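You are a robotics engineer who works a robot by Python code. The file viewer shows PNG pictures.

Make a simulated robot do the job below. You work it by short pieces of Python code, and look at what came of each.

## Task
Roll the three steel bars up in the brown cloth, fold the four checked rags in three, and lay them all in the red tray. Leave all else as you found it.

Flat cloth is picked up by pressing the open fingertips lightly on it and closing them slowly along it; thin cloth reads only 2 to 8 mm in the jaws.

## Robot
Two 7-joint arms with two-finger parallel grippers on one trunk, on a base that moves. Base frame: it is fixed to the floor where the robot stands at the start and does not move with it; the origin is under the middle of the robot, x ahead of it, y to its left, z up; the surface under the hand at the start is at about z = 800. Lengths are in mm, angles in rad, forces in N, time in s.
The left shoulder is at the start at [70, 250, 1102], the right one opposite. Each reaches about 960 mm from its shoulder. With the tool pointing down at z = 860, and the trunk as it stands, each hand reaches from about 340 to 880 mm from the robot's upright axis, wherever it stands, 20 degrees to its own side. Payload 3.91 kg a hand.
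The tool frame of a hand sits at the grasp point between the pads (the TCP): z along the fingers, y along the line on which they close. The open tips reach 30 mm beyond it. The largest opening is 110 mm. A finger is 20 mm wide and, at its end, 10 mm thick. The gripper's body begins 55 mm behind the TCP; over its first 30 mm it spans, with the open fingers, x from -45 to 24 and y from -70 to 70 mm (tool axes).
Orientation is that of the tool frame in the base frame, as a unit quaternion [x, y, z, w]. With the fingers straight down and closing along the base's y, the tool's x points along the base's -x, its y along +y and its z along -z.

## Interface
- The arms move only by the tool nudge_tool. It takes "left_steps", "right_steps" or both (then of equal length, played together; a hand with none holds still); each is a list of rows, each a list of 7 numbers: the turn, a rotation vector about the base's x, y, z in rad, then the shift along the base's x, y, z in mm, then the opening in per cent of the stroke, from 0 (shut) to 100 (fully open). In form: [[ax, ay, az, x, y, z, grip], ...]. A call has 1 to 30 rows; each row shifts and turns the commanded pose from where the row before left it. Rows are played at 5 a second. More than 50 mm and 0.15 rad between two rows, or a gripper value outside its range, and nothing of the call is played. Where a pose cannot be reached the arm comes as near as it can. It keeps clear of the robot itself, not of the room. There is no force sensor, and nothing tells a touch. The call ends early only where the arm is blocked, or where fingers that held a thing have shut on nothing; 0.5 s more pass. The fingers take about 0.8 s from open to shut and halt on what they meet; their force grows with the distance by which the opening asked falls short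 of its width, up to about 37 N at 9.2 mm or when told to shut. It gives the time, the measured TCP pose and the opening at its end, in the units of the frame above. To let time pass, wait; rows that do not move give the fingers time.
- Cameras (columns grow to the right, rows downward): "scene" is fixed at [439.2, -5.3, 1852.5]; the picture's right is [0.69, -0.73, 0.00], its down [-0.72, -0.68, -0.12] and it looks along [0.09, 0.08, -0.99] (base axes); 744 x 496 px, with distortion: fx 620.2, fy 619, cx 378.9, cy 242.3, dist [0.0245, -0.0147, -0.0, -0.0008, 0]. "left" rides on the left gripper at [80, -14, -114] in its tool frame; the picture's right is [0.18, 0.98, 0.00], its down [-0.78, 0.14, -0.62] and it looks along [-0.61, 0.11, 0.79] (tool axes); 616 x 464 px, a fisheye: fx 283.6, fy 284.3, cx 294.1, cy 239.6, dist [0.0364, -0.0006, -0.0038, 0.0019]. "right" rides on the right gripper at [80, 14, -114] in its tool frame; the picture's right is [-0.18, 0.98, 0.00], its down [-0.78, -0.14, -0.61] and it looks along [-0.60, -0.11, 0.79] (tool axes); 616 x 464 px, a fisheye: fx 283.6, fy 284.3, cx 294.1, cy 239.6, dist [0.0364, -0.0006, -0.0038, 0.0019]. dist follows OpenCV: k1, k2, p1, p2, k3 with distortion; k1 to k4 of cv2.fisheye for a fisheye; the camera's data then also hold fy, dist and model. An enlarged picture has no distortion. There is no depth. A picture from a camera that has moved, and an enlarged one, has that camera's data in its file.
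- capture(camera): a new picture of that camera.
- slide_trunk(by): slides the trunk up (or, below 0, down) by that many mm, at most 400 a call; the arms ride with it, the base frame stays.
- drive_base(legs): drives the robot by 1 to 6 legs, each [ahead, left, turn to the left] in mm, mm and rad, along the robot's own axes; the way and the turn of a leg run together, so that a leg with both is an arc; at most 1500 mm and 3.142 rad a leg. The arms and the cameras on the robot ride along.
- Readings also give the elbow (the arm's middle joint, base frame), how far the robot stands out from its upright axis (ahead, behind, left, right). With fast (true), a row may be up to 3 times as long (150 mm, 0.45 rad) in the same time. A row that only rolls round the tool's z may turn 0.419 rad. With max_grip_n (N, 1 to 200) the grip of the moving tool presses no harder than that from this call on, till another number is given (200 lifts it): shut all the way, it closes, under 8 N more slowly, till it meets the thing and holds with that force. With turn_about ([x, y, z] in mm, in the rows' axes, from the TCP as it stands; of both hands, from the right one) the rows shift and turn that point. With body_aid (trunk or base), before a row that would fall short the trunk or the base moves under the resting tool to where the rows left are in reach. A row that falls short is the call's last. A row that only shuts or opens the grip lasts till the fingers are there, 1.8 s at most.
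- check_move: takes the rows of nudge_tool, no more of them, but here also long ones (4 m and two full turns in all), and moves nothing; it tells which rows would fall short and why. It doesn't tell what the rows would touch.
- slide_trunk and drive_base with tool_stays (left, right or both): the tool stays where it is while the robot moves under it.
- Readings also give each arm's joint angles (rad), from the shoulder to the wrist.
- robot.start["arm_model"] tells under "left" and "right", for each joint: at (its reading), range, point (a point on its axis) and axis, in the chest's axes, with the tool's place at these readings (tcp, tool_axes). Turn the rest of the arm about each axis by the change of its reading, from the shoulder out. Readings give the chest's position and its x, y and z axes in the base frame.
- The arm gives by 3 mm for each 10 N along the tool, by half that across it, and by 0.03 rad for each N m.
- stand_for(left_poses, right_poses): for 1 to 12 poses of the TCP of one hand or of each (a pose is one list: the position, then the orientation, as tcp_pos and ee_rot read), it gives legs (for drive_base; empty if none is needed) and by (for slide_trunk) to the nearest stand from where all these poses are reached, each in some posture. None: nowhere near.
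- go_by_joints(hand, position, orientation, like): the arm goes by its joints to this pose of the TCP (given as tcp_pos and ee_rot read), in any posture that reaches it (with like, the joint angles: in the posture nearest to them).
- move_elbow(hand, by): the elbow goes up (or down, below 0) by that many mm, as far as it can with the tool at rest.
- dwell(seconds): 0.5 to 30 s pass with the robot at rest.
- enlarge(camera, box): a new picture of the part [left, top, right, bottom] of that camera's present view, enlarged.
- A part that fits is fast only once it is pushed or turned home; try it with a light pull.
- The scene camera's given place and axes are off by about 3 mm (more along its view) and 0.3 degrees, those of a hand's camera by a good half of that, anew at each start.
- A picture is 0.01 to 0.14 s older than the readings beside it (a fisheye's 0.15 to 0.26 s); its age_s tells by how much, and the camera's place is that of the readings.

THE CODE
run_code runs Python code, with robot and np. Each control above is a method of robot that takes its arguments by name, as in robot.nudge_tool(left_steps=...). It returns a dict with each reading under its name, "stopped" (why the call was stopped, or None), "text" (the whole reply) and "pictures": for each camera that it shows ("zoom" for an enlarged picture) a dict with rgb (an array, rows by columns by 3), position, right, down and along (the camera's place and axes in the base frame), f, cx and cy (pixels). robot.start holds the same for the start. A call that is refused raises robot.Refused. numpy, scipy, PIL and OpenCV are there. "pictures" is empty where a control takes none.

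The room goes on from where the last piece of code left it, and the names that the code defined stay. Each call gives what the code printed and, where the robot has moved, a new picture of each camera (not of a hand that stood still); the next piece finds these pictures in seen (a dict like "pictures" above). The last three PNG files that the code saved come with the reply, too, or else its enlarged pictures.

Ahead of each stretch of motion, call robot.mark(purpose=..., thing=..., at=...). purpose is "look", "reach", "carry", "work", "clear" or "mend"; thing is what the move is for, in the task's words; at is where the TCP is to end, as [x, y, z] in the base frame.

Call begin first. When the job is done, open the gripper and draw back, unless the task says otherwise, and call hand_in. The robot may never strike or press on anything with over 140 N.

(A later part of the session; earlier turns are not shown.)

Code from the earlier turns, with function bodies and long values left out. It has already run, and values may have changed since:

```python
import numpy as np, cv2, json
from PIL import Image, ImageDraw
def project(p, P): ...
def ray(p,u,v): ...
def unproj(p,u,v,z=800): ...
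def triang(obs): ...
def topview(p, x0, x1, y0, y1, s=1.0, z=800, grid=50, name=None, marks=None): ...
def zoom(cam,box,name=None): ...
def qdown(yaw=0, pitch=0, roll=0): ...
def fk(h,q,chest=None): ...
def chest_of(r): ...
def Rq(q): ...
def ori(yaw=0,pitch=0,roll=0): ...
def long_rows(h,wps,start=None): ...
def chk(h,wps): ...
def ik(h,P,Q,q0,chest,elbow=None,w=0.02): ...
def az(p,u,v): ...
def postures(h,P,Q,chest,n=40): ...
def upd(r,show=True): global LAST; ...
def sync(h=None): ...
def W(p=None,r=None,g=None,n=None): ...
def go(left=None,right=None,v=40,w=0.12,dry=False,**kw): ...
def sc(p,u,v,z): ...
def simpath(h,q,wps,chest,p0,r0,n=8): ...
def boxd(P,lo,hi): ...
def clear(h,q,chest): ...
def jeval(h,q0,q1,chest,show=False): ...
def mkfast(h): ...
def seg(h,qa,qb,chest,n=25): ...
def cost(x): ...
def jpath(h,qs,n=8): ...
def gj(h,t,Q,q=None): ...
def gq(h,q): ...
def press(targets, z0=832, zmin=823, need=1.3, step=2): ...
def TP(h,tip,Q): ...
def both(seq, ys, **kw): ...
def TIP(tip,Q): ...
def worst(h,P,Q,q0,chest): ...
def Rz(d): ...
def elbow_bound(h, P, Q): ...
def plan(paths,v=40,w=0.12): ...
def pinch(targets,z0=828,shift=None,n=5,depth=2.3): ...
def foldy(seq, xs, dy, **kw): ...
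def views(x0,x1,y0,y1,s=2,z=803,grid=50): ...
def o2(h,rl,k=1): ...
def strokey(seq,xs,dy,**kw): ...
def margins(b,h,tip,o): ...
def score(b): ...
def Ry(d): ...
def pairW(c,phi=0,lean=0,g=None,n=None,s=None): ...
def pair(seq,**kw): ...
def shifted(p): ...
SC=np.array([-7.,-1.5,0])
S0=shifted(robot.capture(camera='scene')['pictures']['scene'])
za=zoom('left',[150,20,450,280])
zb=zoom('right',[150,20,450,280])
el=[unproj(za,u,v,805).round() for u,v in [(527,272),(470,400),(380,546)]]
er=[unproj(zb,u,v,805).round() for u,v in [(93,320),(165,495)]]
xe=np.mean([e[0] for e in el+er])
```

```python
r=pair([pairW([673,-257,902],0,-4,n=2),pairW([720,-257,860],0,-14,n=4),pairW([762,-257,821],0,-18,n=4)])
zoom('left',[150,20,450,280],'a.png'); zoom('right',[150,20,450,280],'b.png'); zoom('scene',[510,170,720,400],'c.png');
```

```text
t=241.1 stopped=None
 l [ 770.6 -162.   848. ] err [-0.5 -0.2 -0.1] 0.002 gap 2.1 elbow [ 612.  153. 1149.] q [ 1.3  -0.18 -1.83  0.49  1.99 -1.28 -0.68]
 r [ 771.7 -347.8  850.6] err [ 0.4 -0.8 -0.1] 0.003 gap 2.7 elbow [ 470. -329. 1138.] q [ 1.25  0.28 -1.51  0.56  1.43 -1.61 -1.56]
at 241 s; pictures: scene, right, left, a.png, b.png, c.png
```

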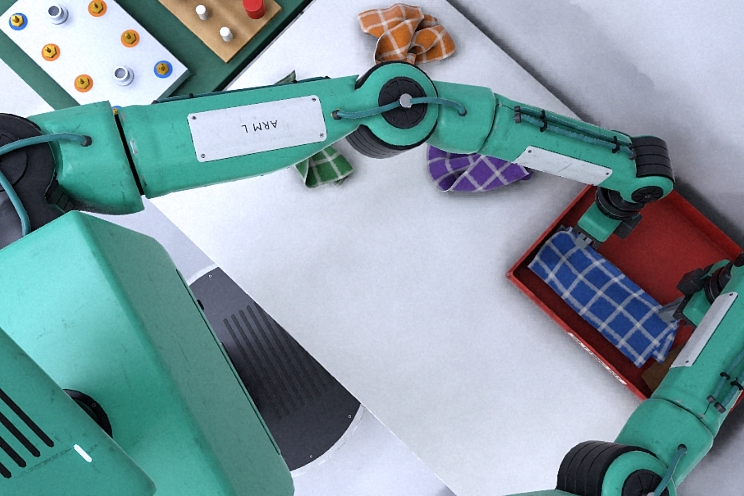

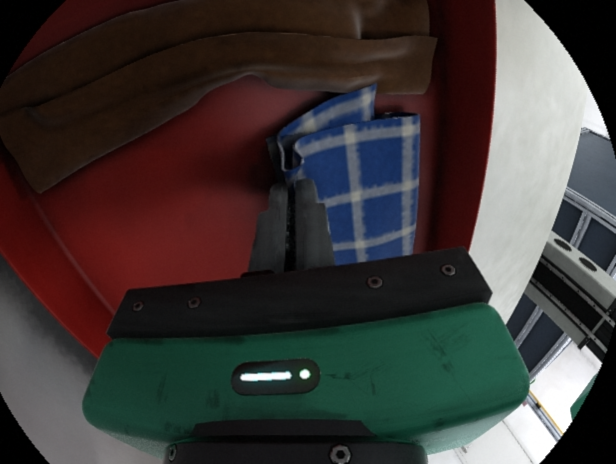

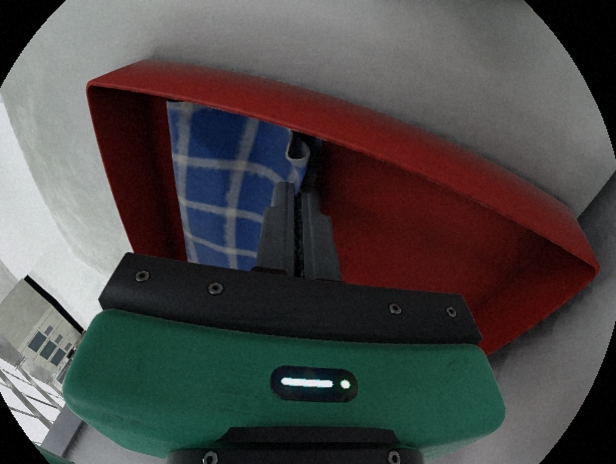

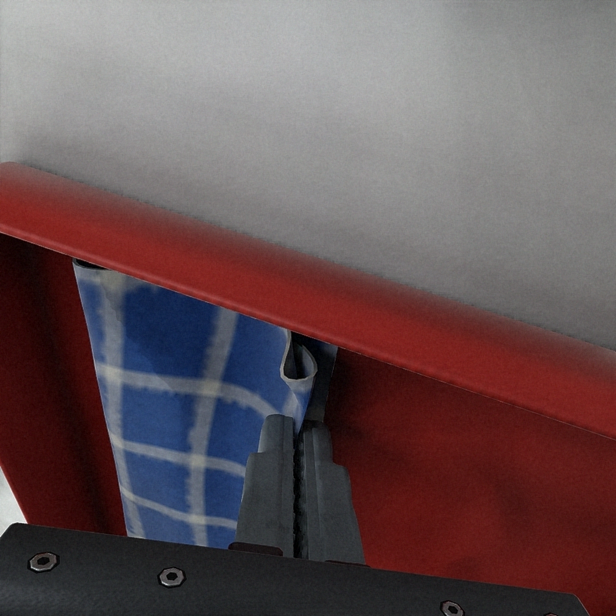

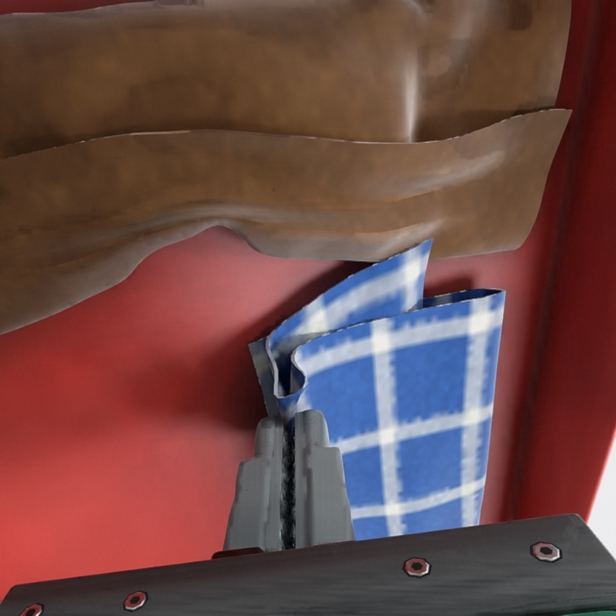

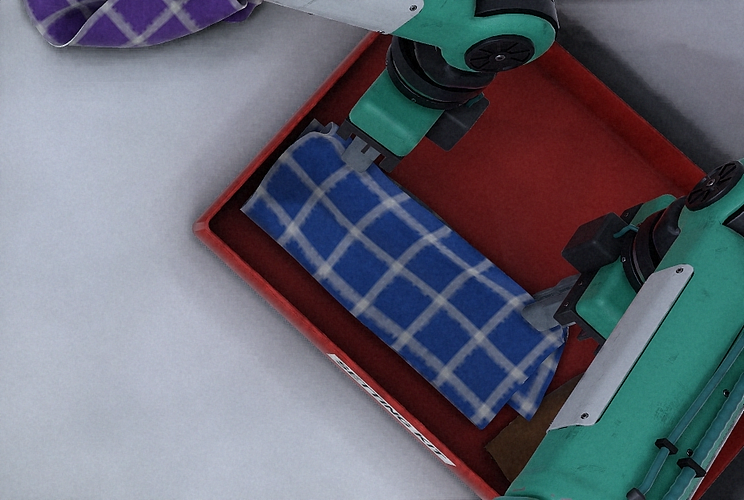

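```python
r=pair([pairW([767,-257,815],0,-16,n=2)])
robot.mark(purpose='clear',thing='blue rag',at=[700,-200,930])
r=pair([pairW([768,-257,816],0,-15,14,n=1),pairW([776,-257,850],0,-8,22,n=2),pairW([765,-245,900],0,0,26,n=2)])
zoom('left',[150,20,450,280],'a.png'); zoom('right',[150,20,450,280],'b.png'); zoom('scene',[510,170,720,400],'c.png');
```

```text
t=241.8 stopped=None
 l [ 774.2 -162.1  842.4] err [-0.9 -0.3  0. ] 0.008 gap 2.1 elbow [ 611.  152. 1148.] q [ 1.3  -0.18 -1.84  0.49  1.97 -1.26 -0.68]
 r [ 775.2 -347.9  845.4] err [-0.1 -0.9  0.4] 0.008 gap 2.7 elbow [ 469. -330. 1136.] q [ 1.25  0.29 -1.51  0.56  1.43 -1.58 -1.56]
t=244.0 stopped=None
 l [ 763.4 -150.2  929.2] err [-1.6 -0.4  0.7] 0.004 gap 26.1 elbow [ 658.  220. 1244.] q [ 1.55  0.01 -1.96  1.09  1.78 -1.05 -0.26]
 r [ 764.3 -335.4  930.9] err [-0.7 -0.4 -0.3] 0.007 gap 25.5 elbow [ 404. -425. 1172.] q [ 1.31  0.58 -1.46  1.17  1.38 -1.46 -1.27]
at 244 s; pictures: scene, right, left, a.png, b.png, c.png
```

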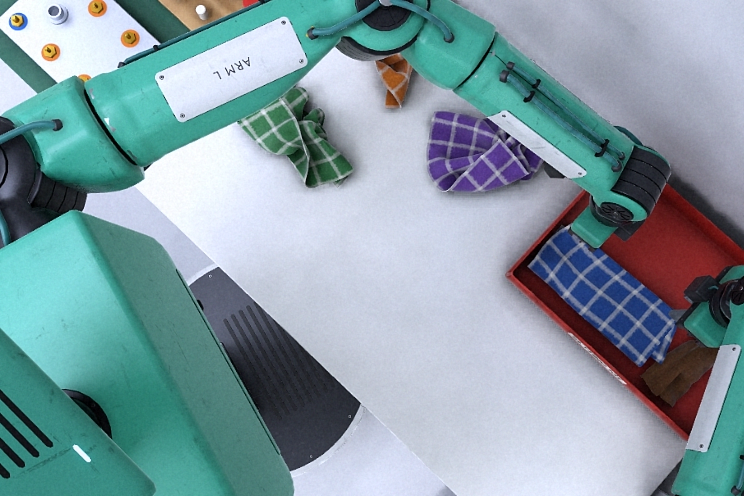

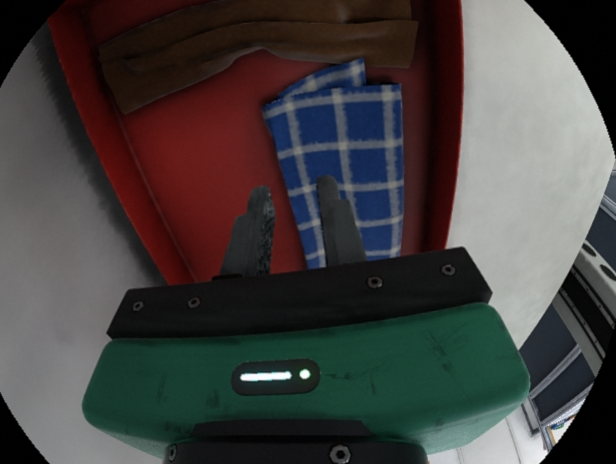

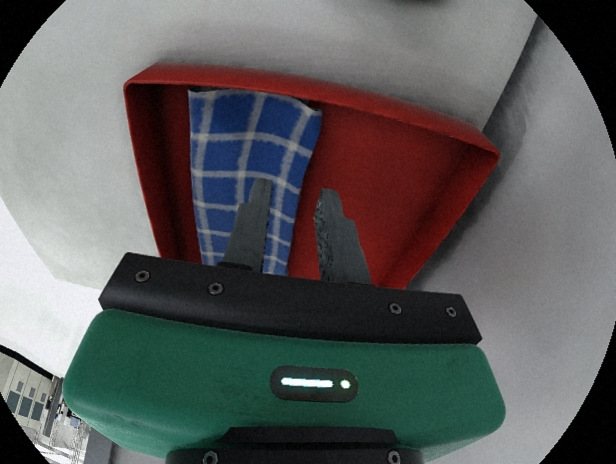

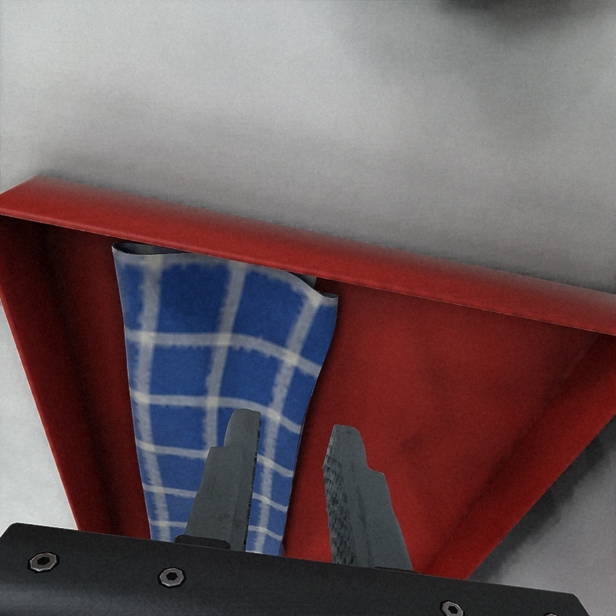

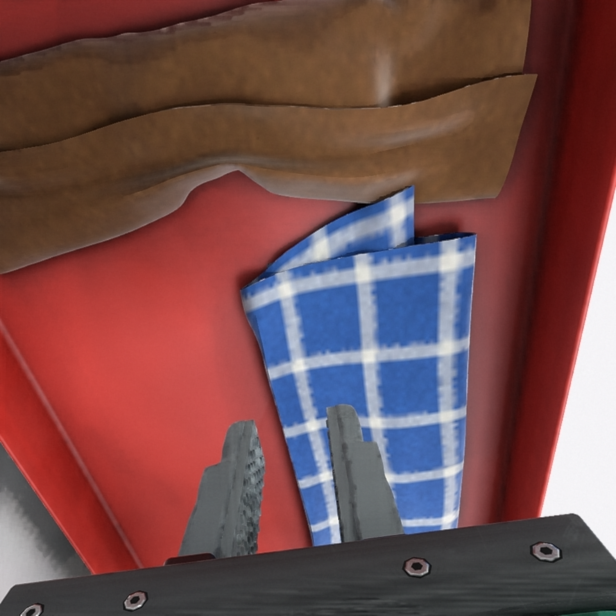

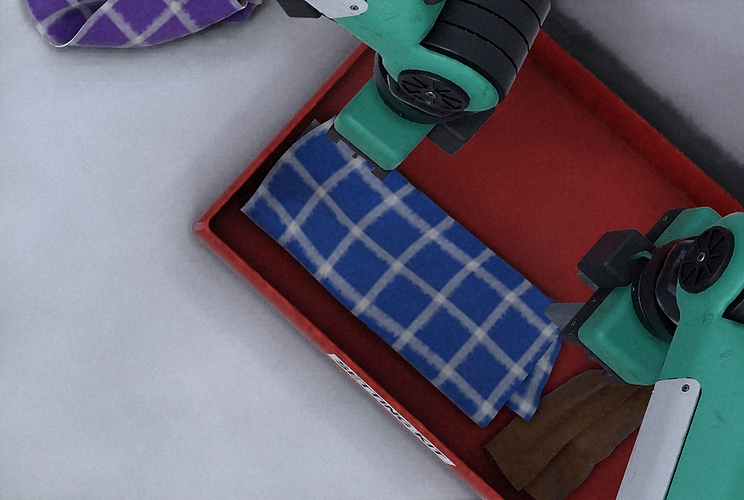

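```python
V=views(620,820,-430,-100,3,z=812,grid=20)
```

```text
at 244 s; pictures: a.png, b.png, c.png
```

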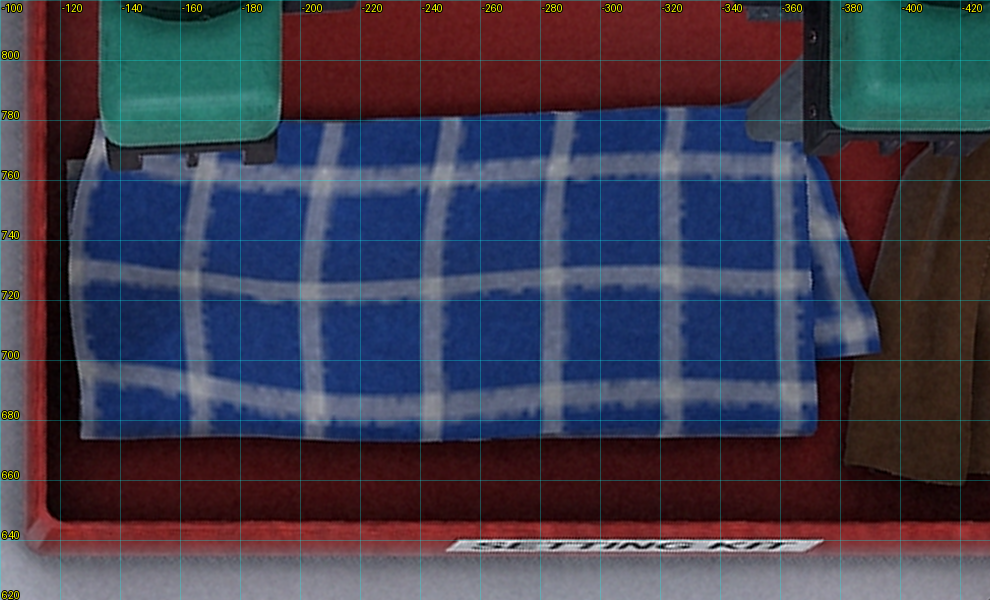

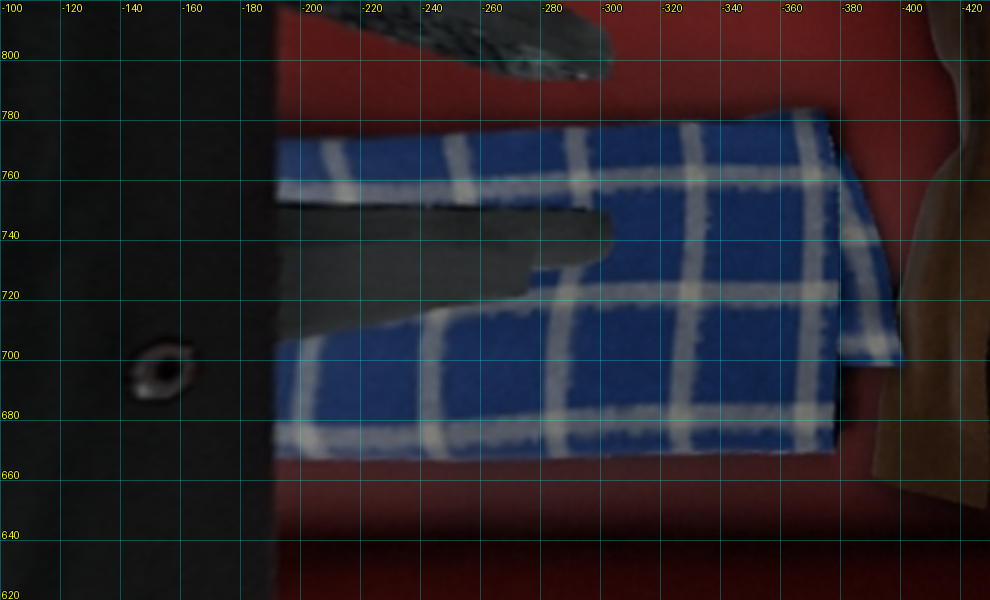

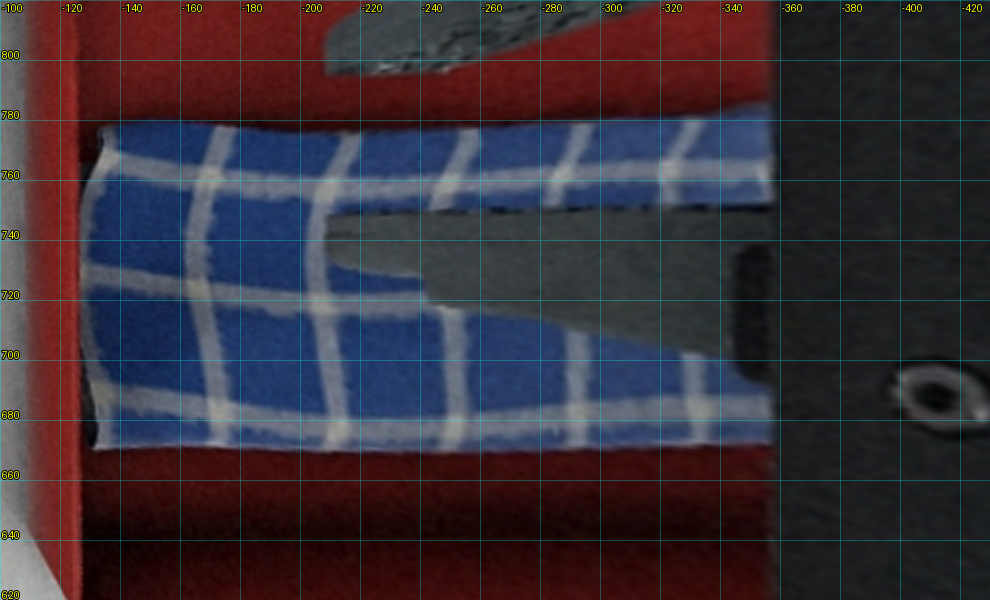

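```python
robot.mark(purpose='reach',thing='purple rag',at=[785,50,875])
r=go(left=[W([745,0,950],ori(-105,0,-5),30),W([725,205,935],ori(-135),30)],right=[W([770,-220,950],ori(115),30),W([775,-20,945],ori(170),30)],w=0.145)
def look(P,rad=110,names=('a.png','b.png','c.png')):
    out={}
    for c,n in zip(('scene','right','left'),names):
        p=robot.capture(camera=c)['pictures'][c]; uv=project(p,np.array(P,float)); H,Wd=p['rgb'].shape[:2]
        d=np.linalg.norm(np.array(P)-p['position']); k=p['f']*rad/d
        box=[max(0,uv[0]-k),max(0,uv[1]-k),min(Wd,uv[0]+k),min(H,uv[1]+k)]
        try:
            out[c]=zoom(c,box,n)
            if c=='scene': out[c]=shifted(out[c])
        except Exception as ex: print(c,'no view',ex)
    return out
L=look([760,65,825],120)
```

```text
t=247.4 stopped=None
 l [724.4 205.3 934.7] err [-0.6  0.3 -0.3] 0.005 gap 29.1 elbow [ 634.  519. 1306.] q [ 1.77  0.77 -2.2   1.9   1.56 -1.07 -0.98]
 r [774.8 -20.1 944.2] err [-0.2 -0.1 -0.8] 0.003 gap 28.5 elbow [ 505. -277. 1175.] q [ 1.36  0.13 -1.57  1.23  1.38 -1.48 -2.14]
at 247 s; pictures: scene, right, left, a.png, b.png, c.png
```

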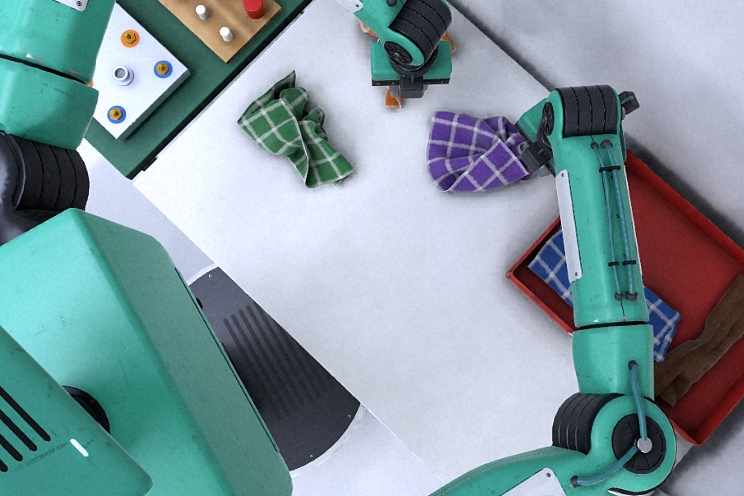

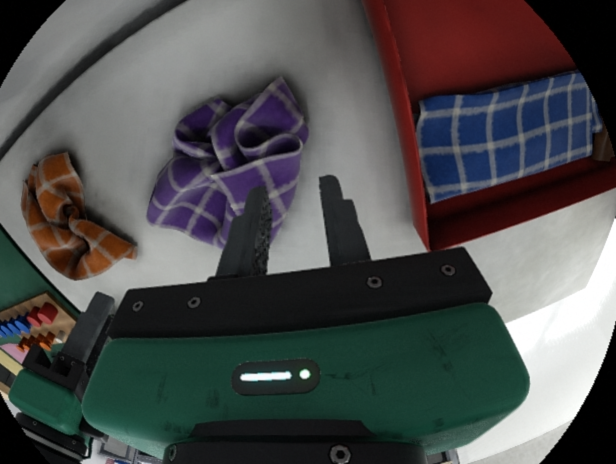

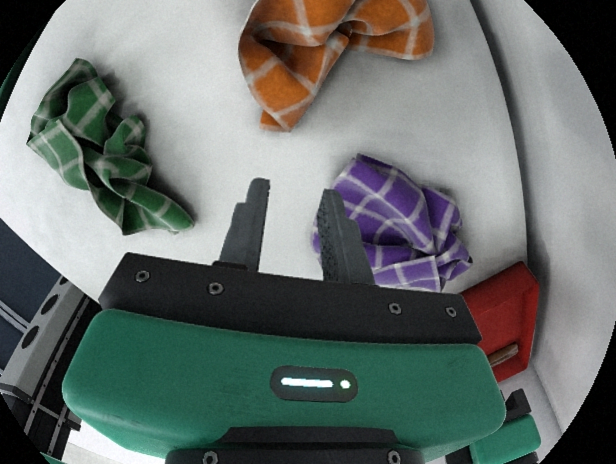

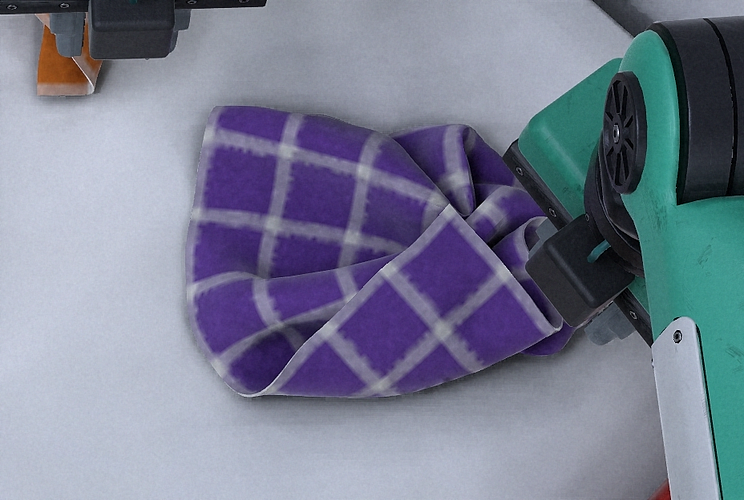

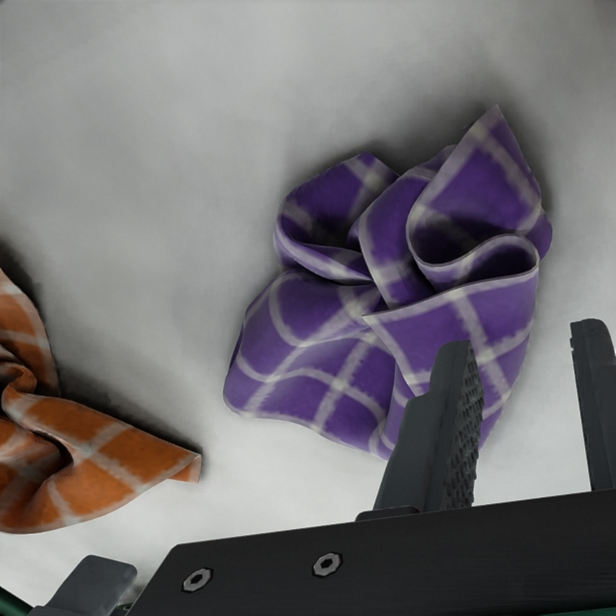

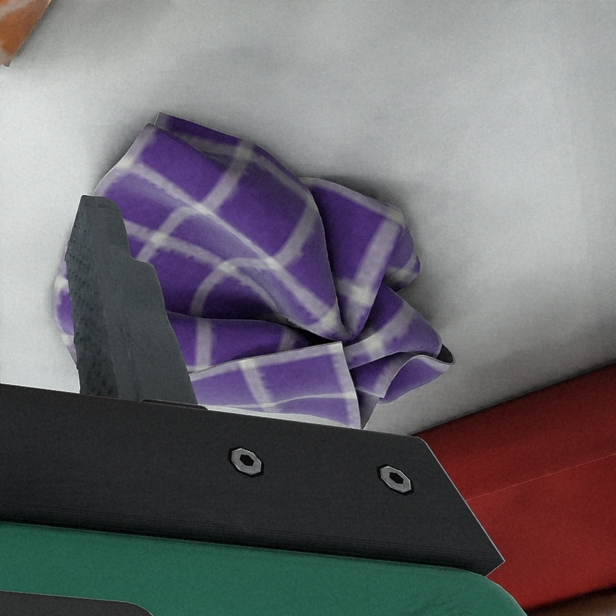

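```python
C1,e=triang([(L['scene'],449,204),(L['right'],361,316),(L['left'],341,341)]); print('C1',C1.round(1),e)
zl=zoom('left',[325,135,415,225],'a.png'); zr=zoom('right',[200,65,320,190],'b.png'); zs=shifted(zoom('scene',[420,100,530,200],'c.png'))
```

```text
C1 [785.7  49.7 850.3] [array([2.6, 2.2]), array([-3.8,  0.3]), array([-1.9, -0.4])]
at 247 s; pictures: a.png, b.png, c.png
```

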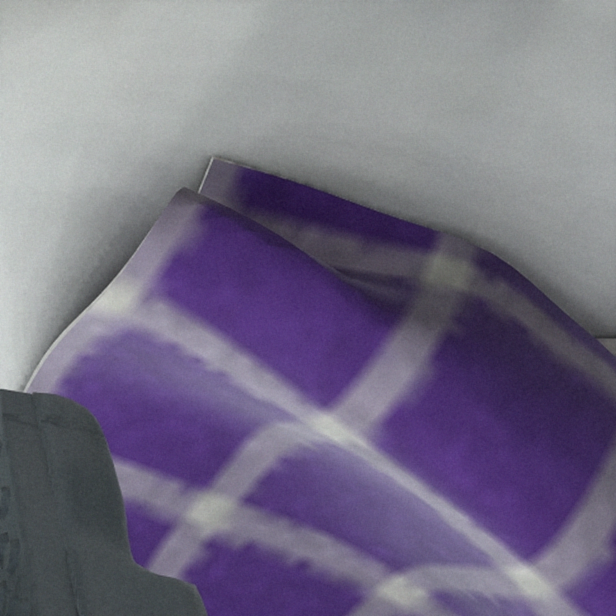

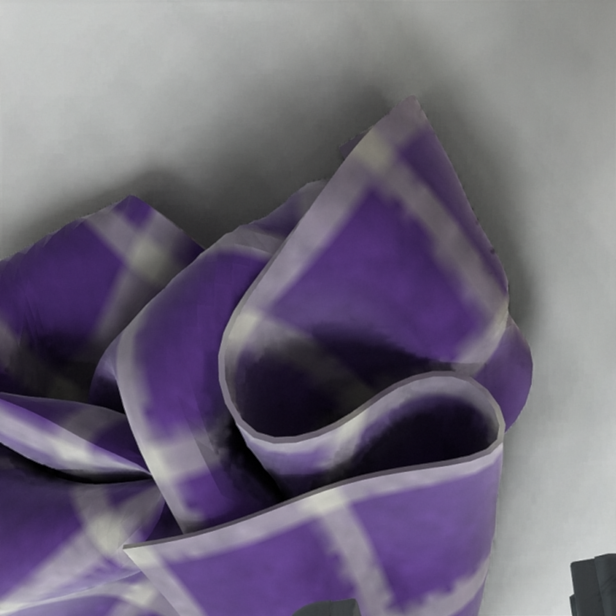

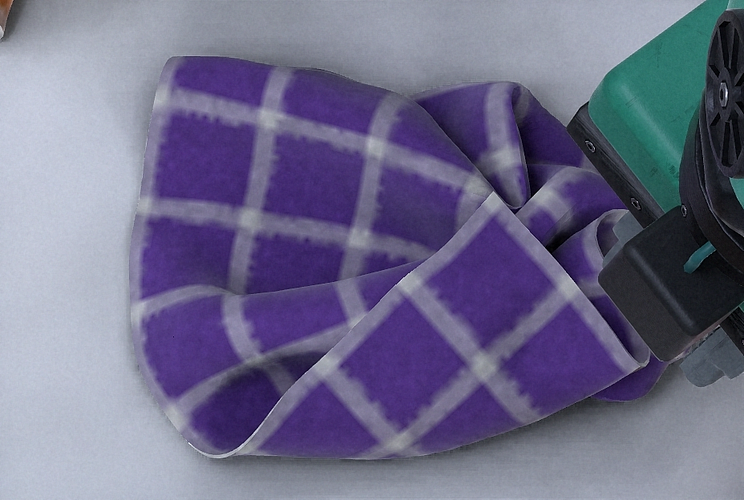

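```python
zl2=zoom('left',[400,215,470,285],'a.png'); zr2=zoom('right',[185,140,255,210],'b.png'); zs2=shifted(zoom('scene',[470,118,525,160],'c.png'))
for n,o in {'40 on edge1':[(L['scene'],386,271),(L['left'],245,358),(L['right'],414,380)],'40 on edge2':[(L['scene'],503,272),(L['right'],457,292)],
  'under crossing':[(L['scene'],440,198),(L['right'],354,303),(L['left'],318,316)],'crossing2':[(L['scene'],363,169),(L['left'],272,262)],'crossing3':[(L['scene'],350,238),(L['left'],237,265)],
  'tipC2':[(L['scene'],214,106),(L['left'],150,124)]}.items():
    X,e=triang(o); print(n,X.round(1),e)
```

```text
40 on edge1 [745.6  49.7 838.1] [array([2.6, 4.3]), array([-2.5,  1.6]), array([-6.4, -1.8])]
40 on edge2 [779.7   9.7 845. ] [array([2.5, 4.8]), array([-6.1,  0.3])]
under crossing [786.7  55.5 837.6] [array([-1.7,  6.3]), array([-2.2,  3.4]), array([ 7.4, -3.3])]
crossing2 [776.6  92.7 834.5] [array([ 0.3, -0.4]), array([-0.5, -0. ])]
crossing3 [760.3  76.4 803.8] [array([ 5.9, -3.4]), array([-7. ,  0.3])]
tipC2 [759.4 167.  812.7] [array([ 3.1, -1.3]), array([-4.1,  0. ])]
at 247 s; pictures: a.png, b.png, c.png
```

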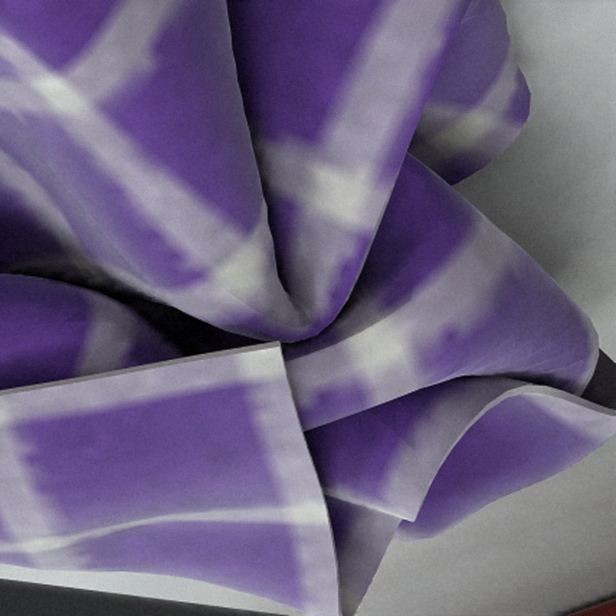

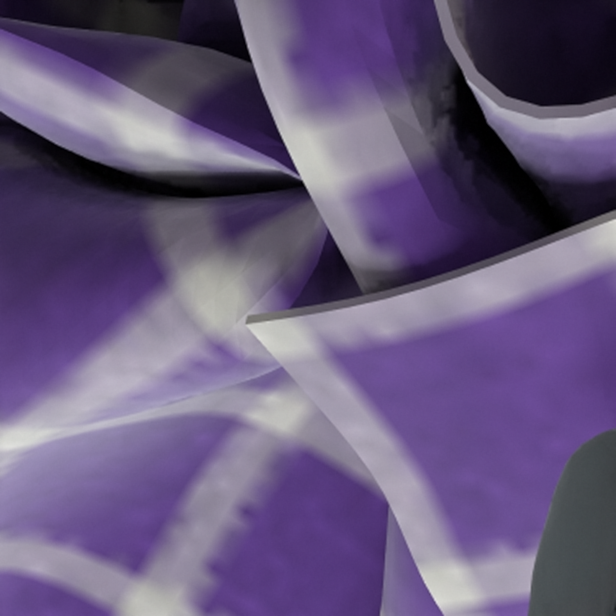

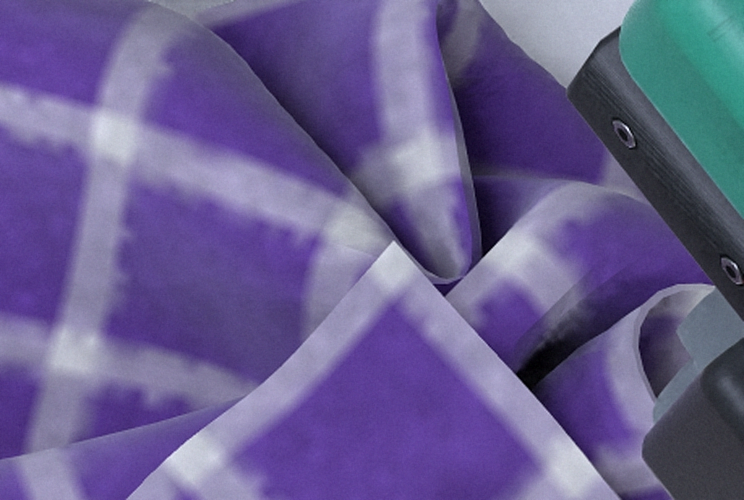

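```python
robot.mark(purpose='reach',thing='purple rag',at=[778,58,864])
Qg=Rz(-12)*ori(0,0,-50); G=np.array([769,35,844.]); hb_=Rz(-12).apply([0,1,0])
r=go(left=[W(TIP([760,150,905],Rz(-60)*ori(0,0,-25)),Rz(-60)*ori(0,0,-25),30),W(TIP(G+hb_*36+[0,0,20],Qg),Qg,28)],
     right=[W([690,-90,965],ori(120),30),W([600,-130,985],ori(90,0,25),40)],w=0.145)
L=look([778,45,845],60)
```

```text
t=251.3 stopped=None
 l [780.5  92.8 882.8] err [-0.8  0.1 -0.5] 0.005 gap 29.1 elbow [ 631.  513. 1180.] q [ 1.33  0.76 -1.87  1.48  2.44 -0.63  0.14]
 r [ 598.9 -131.3  985.6] err [-1.1 -1.3  0.6] 0.004 gap 38.7 elbow [ 330. -469. 1139.] q [ 1.14  0.78 -1.3   1.93  1.58 -1.32 -0.78]
at 251 s; pictures: scene, right, left, a.png, b.png, c.png
```

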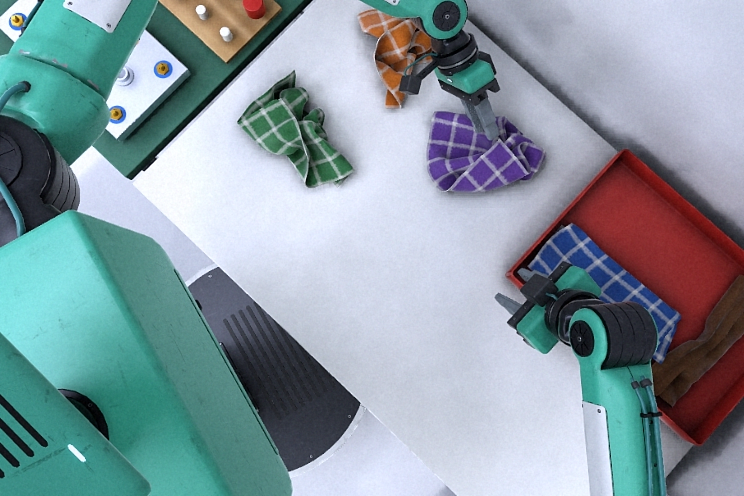

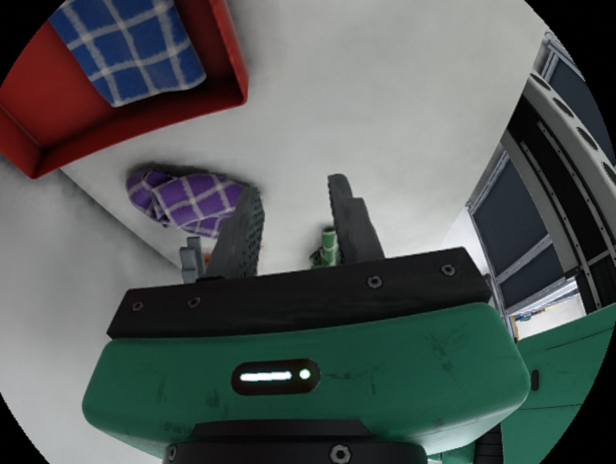

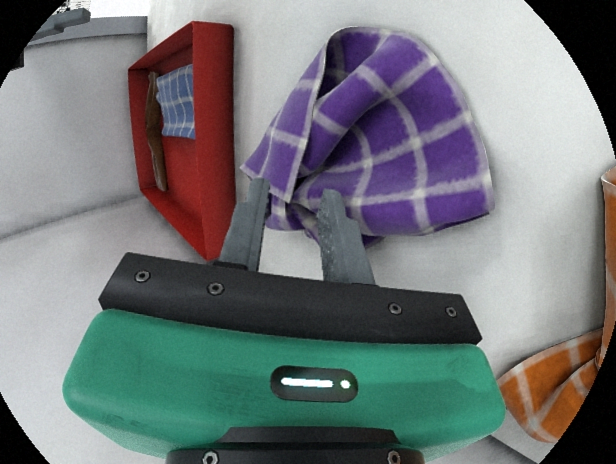

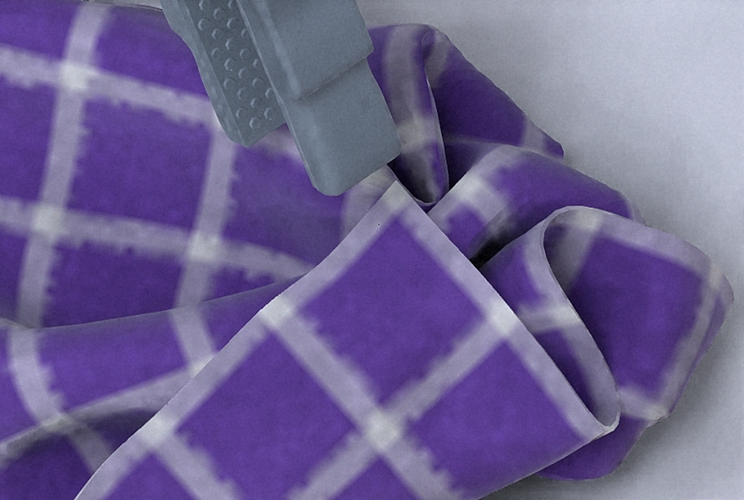

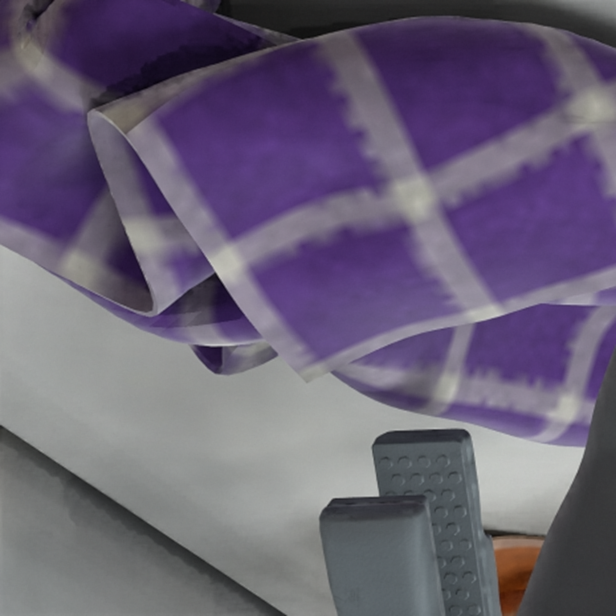

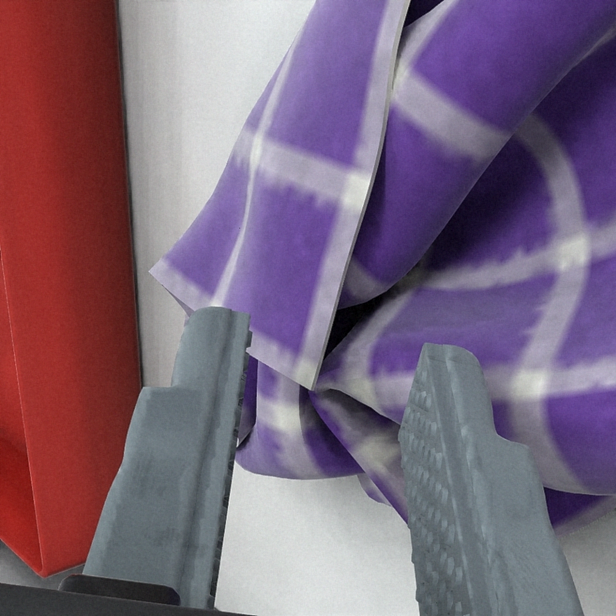

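```python
X,e=triang([(L['scene'],397,179),(L['right'],306,382),(L['left'],313,391)]); print(X.round(1),e)
print(triang([(L['right'],306,382),(L['left'],313,391)])[0].round(1),triang([(L['scene'],397,179),(L['left'],313,391)])[0].round(1))
G=X+[-15,-15,-5]
r=go(left=[W(TIP(G+hb_*20+[0,0,9],Qg),n=2),W(TIP(G,Qg),n=2)])
zoom('left',[220,120,380,260],'a.png')
r=go(left=[W(TIP(G+[0,0,4],Qg),None,0,n=2),W(n=2)])
zoom('left',[220,120,380,260],'b.png');
```

```text
[786.9  52.7 852.5] [array([-0.6, -8.1]), array([ 4.4, -7.6]), array([-7. , -0.7])]
[787.6  54.1 852.7] [787.4  51.6 849.5]
t=252.4 stopped=None
 l [776.3  59.3 866.7] err [-0.4 -0.8 -0.1] 0.005 gap 29.1 elbow [ 640.  486. 1166.] q [ 1.3   0.68 -1.86  1.44  2.42 -0.6   0.17]
 r [ 599.8 -131.5  985.2] err [-0.2 -1.5  0.2] 0.005 gap 38.7 elbow [ 330. -469. 1139.] q [ 1.14  0.78 -1.3   1.93  1.58 -1.32 -0.78]
t=253.4 stopped=None
 l [775.6  59.5 870.5] err [-1.1 -0.6 -0.3] 0.006 gap 1.8 elbow [ 641.  486. 1171.] q [ 1.31  0.68 -1.88  1.44  2.43 -0.59  0.16]
 r [ 599.7 -131.4  985.2] err [-0.3 -1.4  0.2] 0.005 gap 38.7 elbow [ 330. -469. 1140.] q [ 1.14  0.77 -1.3   1.93  1.58 -1.32 -0.78]
at 253 s; pictures: scene, left, a.png, b.png
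```

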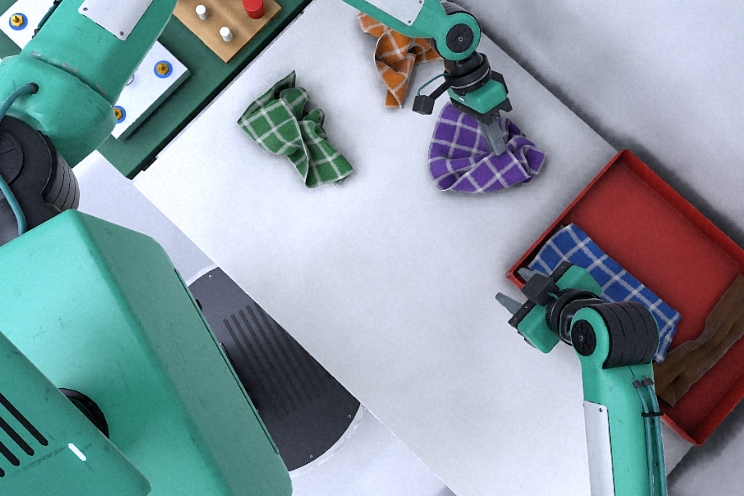

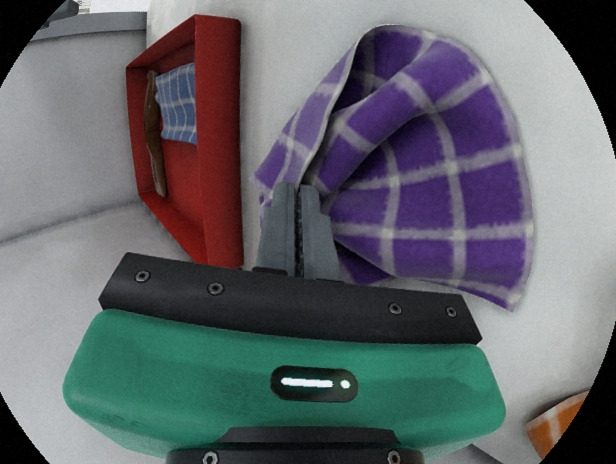

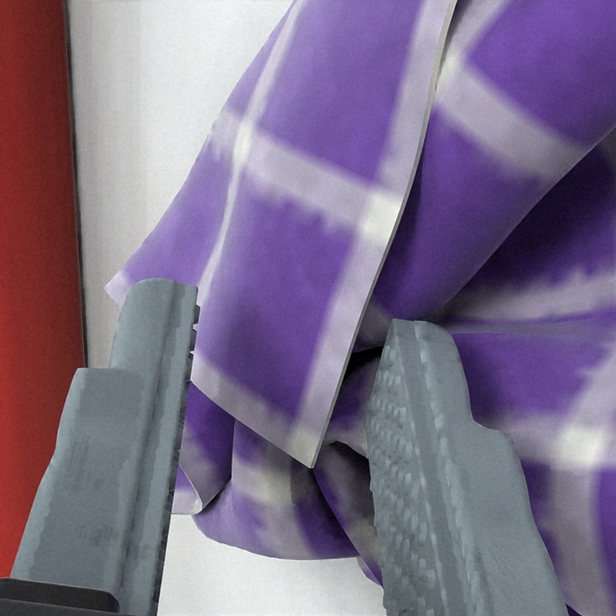

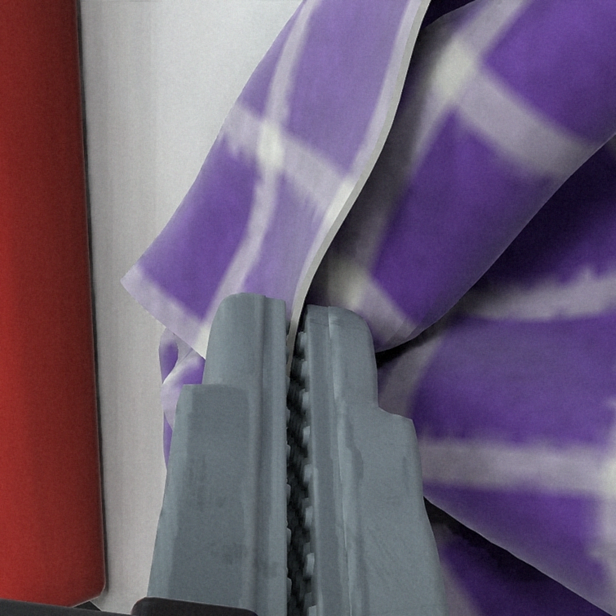

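```python
robot.mark(purpose='work',thing='purple rag',at=[630,130,1265])
Qt=ori(-90,0,-40); Qh=ori(90,0,72)
r=go(left=[W(TIP([765,40,930],Rz(-10)*Qg),Rz(-10)*Qg),W(TIP([730,60,1120],Rz(25)*Qt),Rz(25)*Qt),W(TIP([630,110,1245],Qt),Qt)],
     right=[W(TIP([610,-110,965],ori(90,0,35)),ori(90,0,35)),W(TIP([625,-95,985],ori(90,0,58)),ori(90,0,58)),W(TIP([630,-80,1000],Qh),Qh)],v=40)
robot.dwell(seconds=1)
L=look([630,110,1030],240)
```

```text
t=257.3 stopped=None
 l [ 629.1  128.9 1268.7] err [-0.9 -0.4  0.7] 0.007 gap 1.8 elbow [ 542.  612. 1394.] q [ 2.24  1.02 -1.87  2.18  2.15 -0.93 -0.22]
 r [ 629.7 -109.3 1009.7] err [-0.3 -0.8  0.4] 0.004 gap 38.7 elbow [ 291. -447. 1056.] q [ 0.81  0.74 -0.99  1.68  2.22 -1.13 -1.34]
at 259 s; pictures: scene, right, left, a.png, b.png, c.png
```

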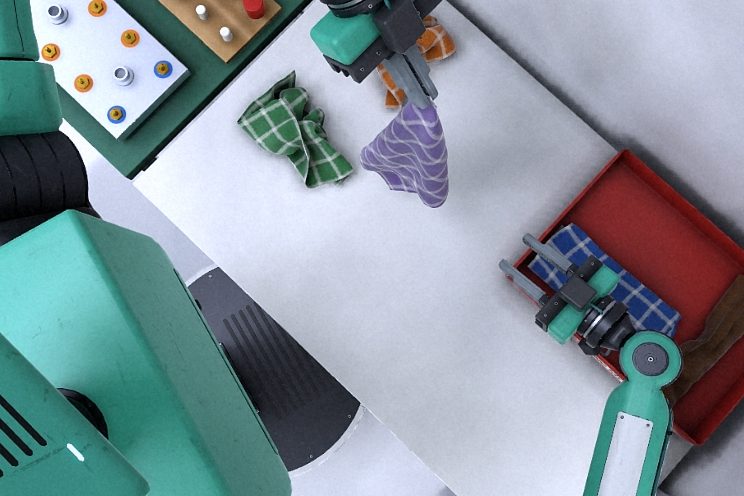

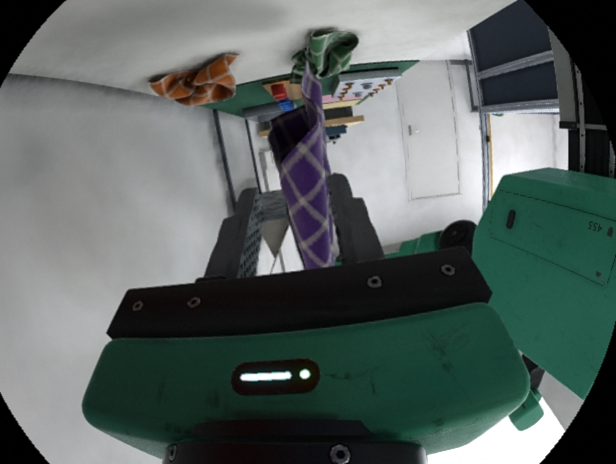

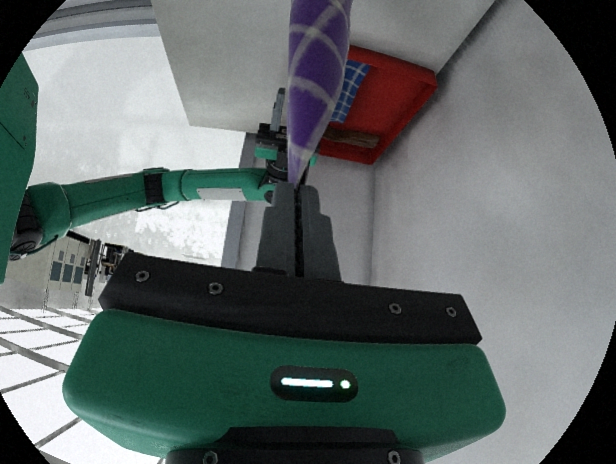

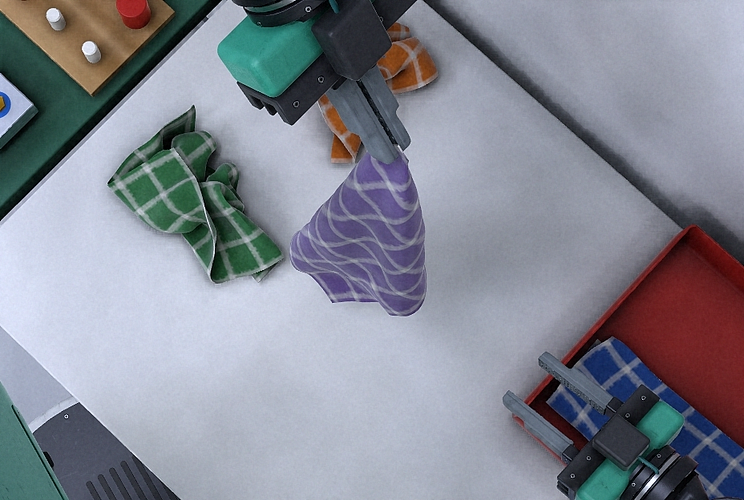

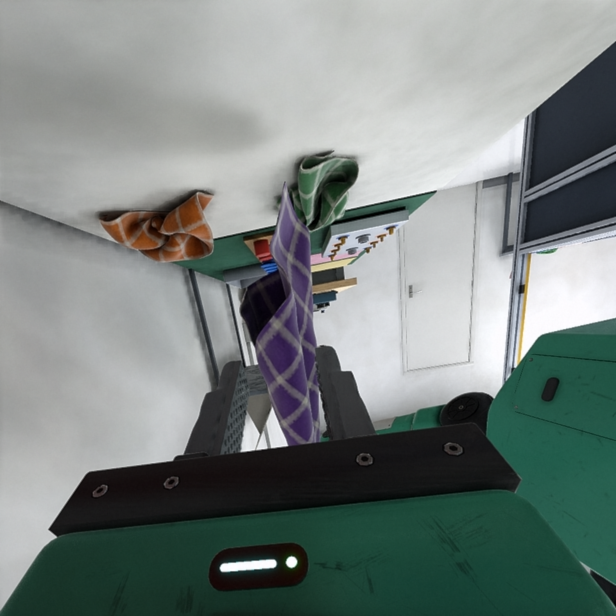

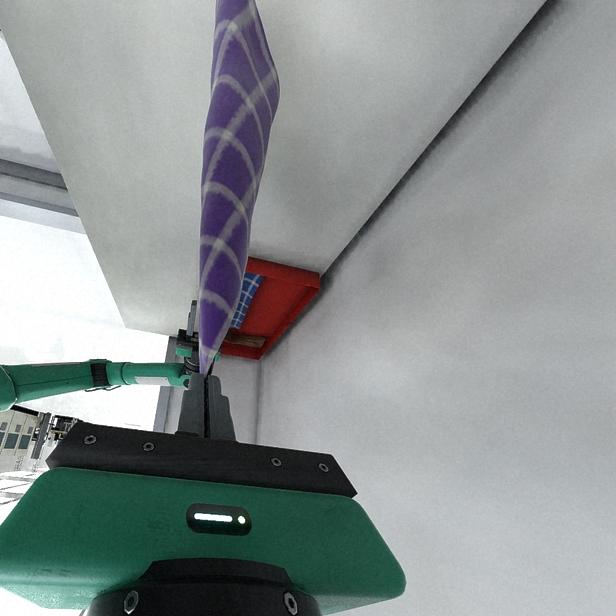

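```python
zr=zoom('right',[230,50,390,230]); Image.fromarray((255*(zr['rgb'][::-1,::-1]/255.)**0.6).astype('uint8')).save('a.png'); zl=zoom('left',[250,0,400,130],'b.png'); zs=zoom('scene',[345,95,465,215],'c.png')
```

```text
at 262 s; pictures: a.png, b.png, c.png
```

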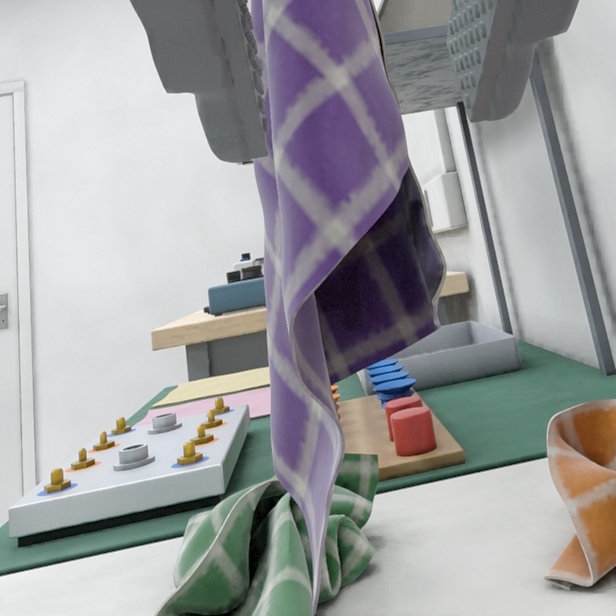

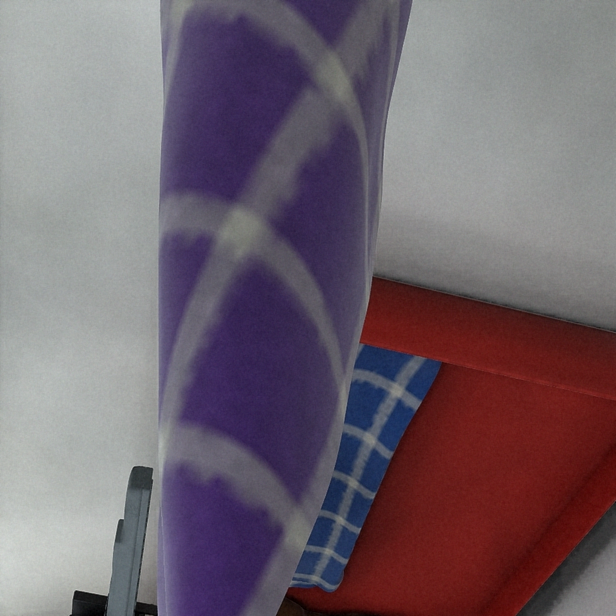

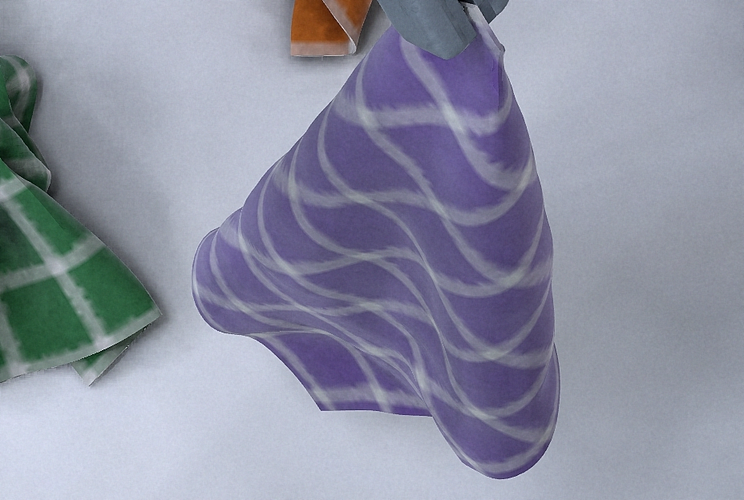

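```python
Q1=ori(-90,0,-25); Q2=Ry(-15)*ori(-90,0,-30)
r=go(left=[W(TIP([540,85,1250],Q1),Q1),W(TIP([462,70,1222],Q1),Q1,n=3),W(TIP([490,70,1170],Q1),Q1,n=3),W(TIP([620,70,1050],Q1),Q1),W(TIP([775,70,915],Q2),Q2)],
     right=[W(TIP([630,-100,990],ori(85,0,55)),ori(85,0,55)),W(TIP([620,-110,975],ori(75,0,38)),ori(75,0,38)),W(TIP([610,-115,960],ori(62,0,22)),ori(62,0,22)),W(TIP([590,-110,930],ori(35,0,8)),ori(35,0,8)),W(TIP([570,-75,900],ori(0)),ori(0),30)],v=38,w=0.14)
L=look([590,70,820],170)
```

```text
t=267.1 stopped=None
 l [781.   85.  939.4] err [-0.7  0.  -0.7] 0.005 gap 1.8 elbow [ 655.  476. 1254.] q [ 1.58  0.66 -2.01  1.52  2.2  -0.84 -0.72]
 r [569.9 -75.8 929.9] err [-0.1 -0.8 -0.1] 0.003 gap 31.5 elbow [ 404. -409. 1129.] q [ 1.2   0.54 -1.52  2.    1.21 -1.57  1.17]
at 267 s; pictures: scene, right, left, a.png, b.png, c.png
```

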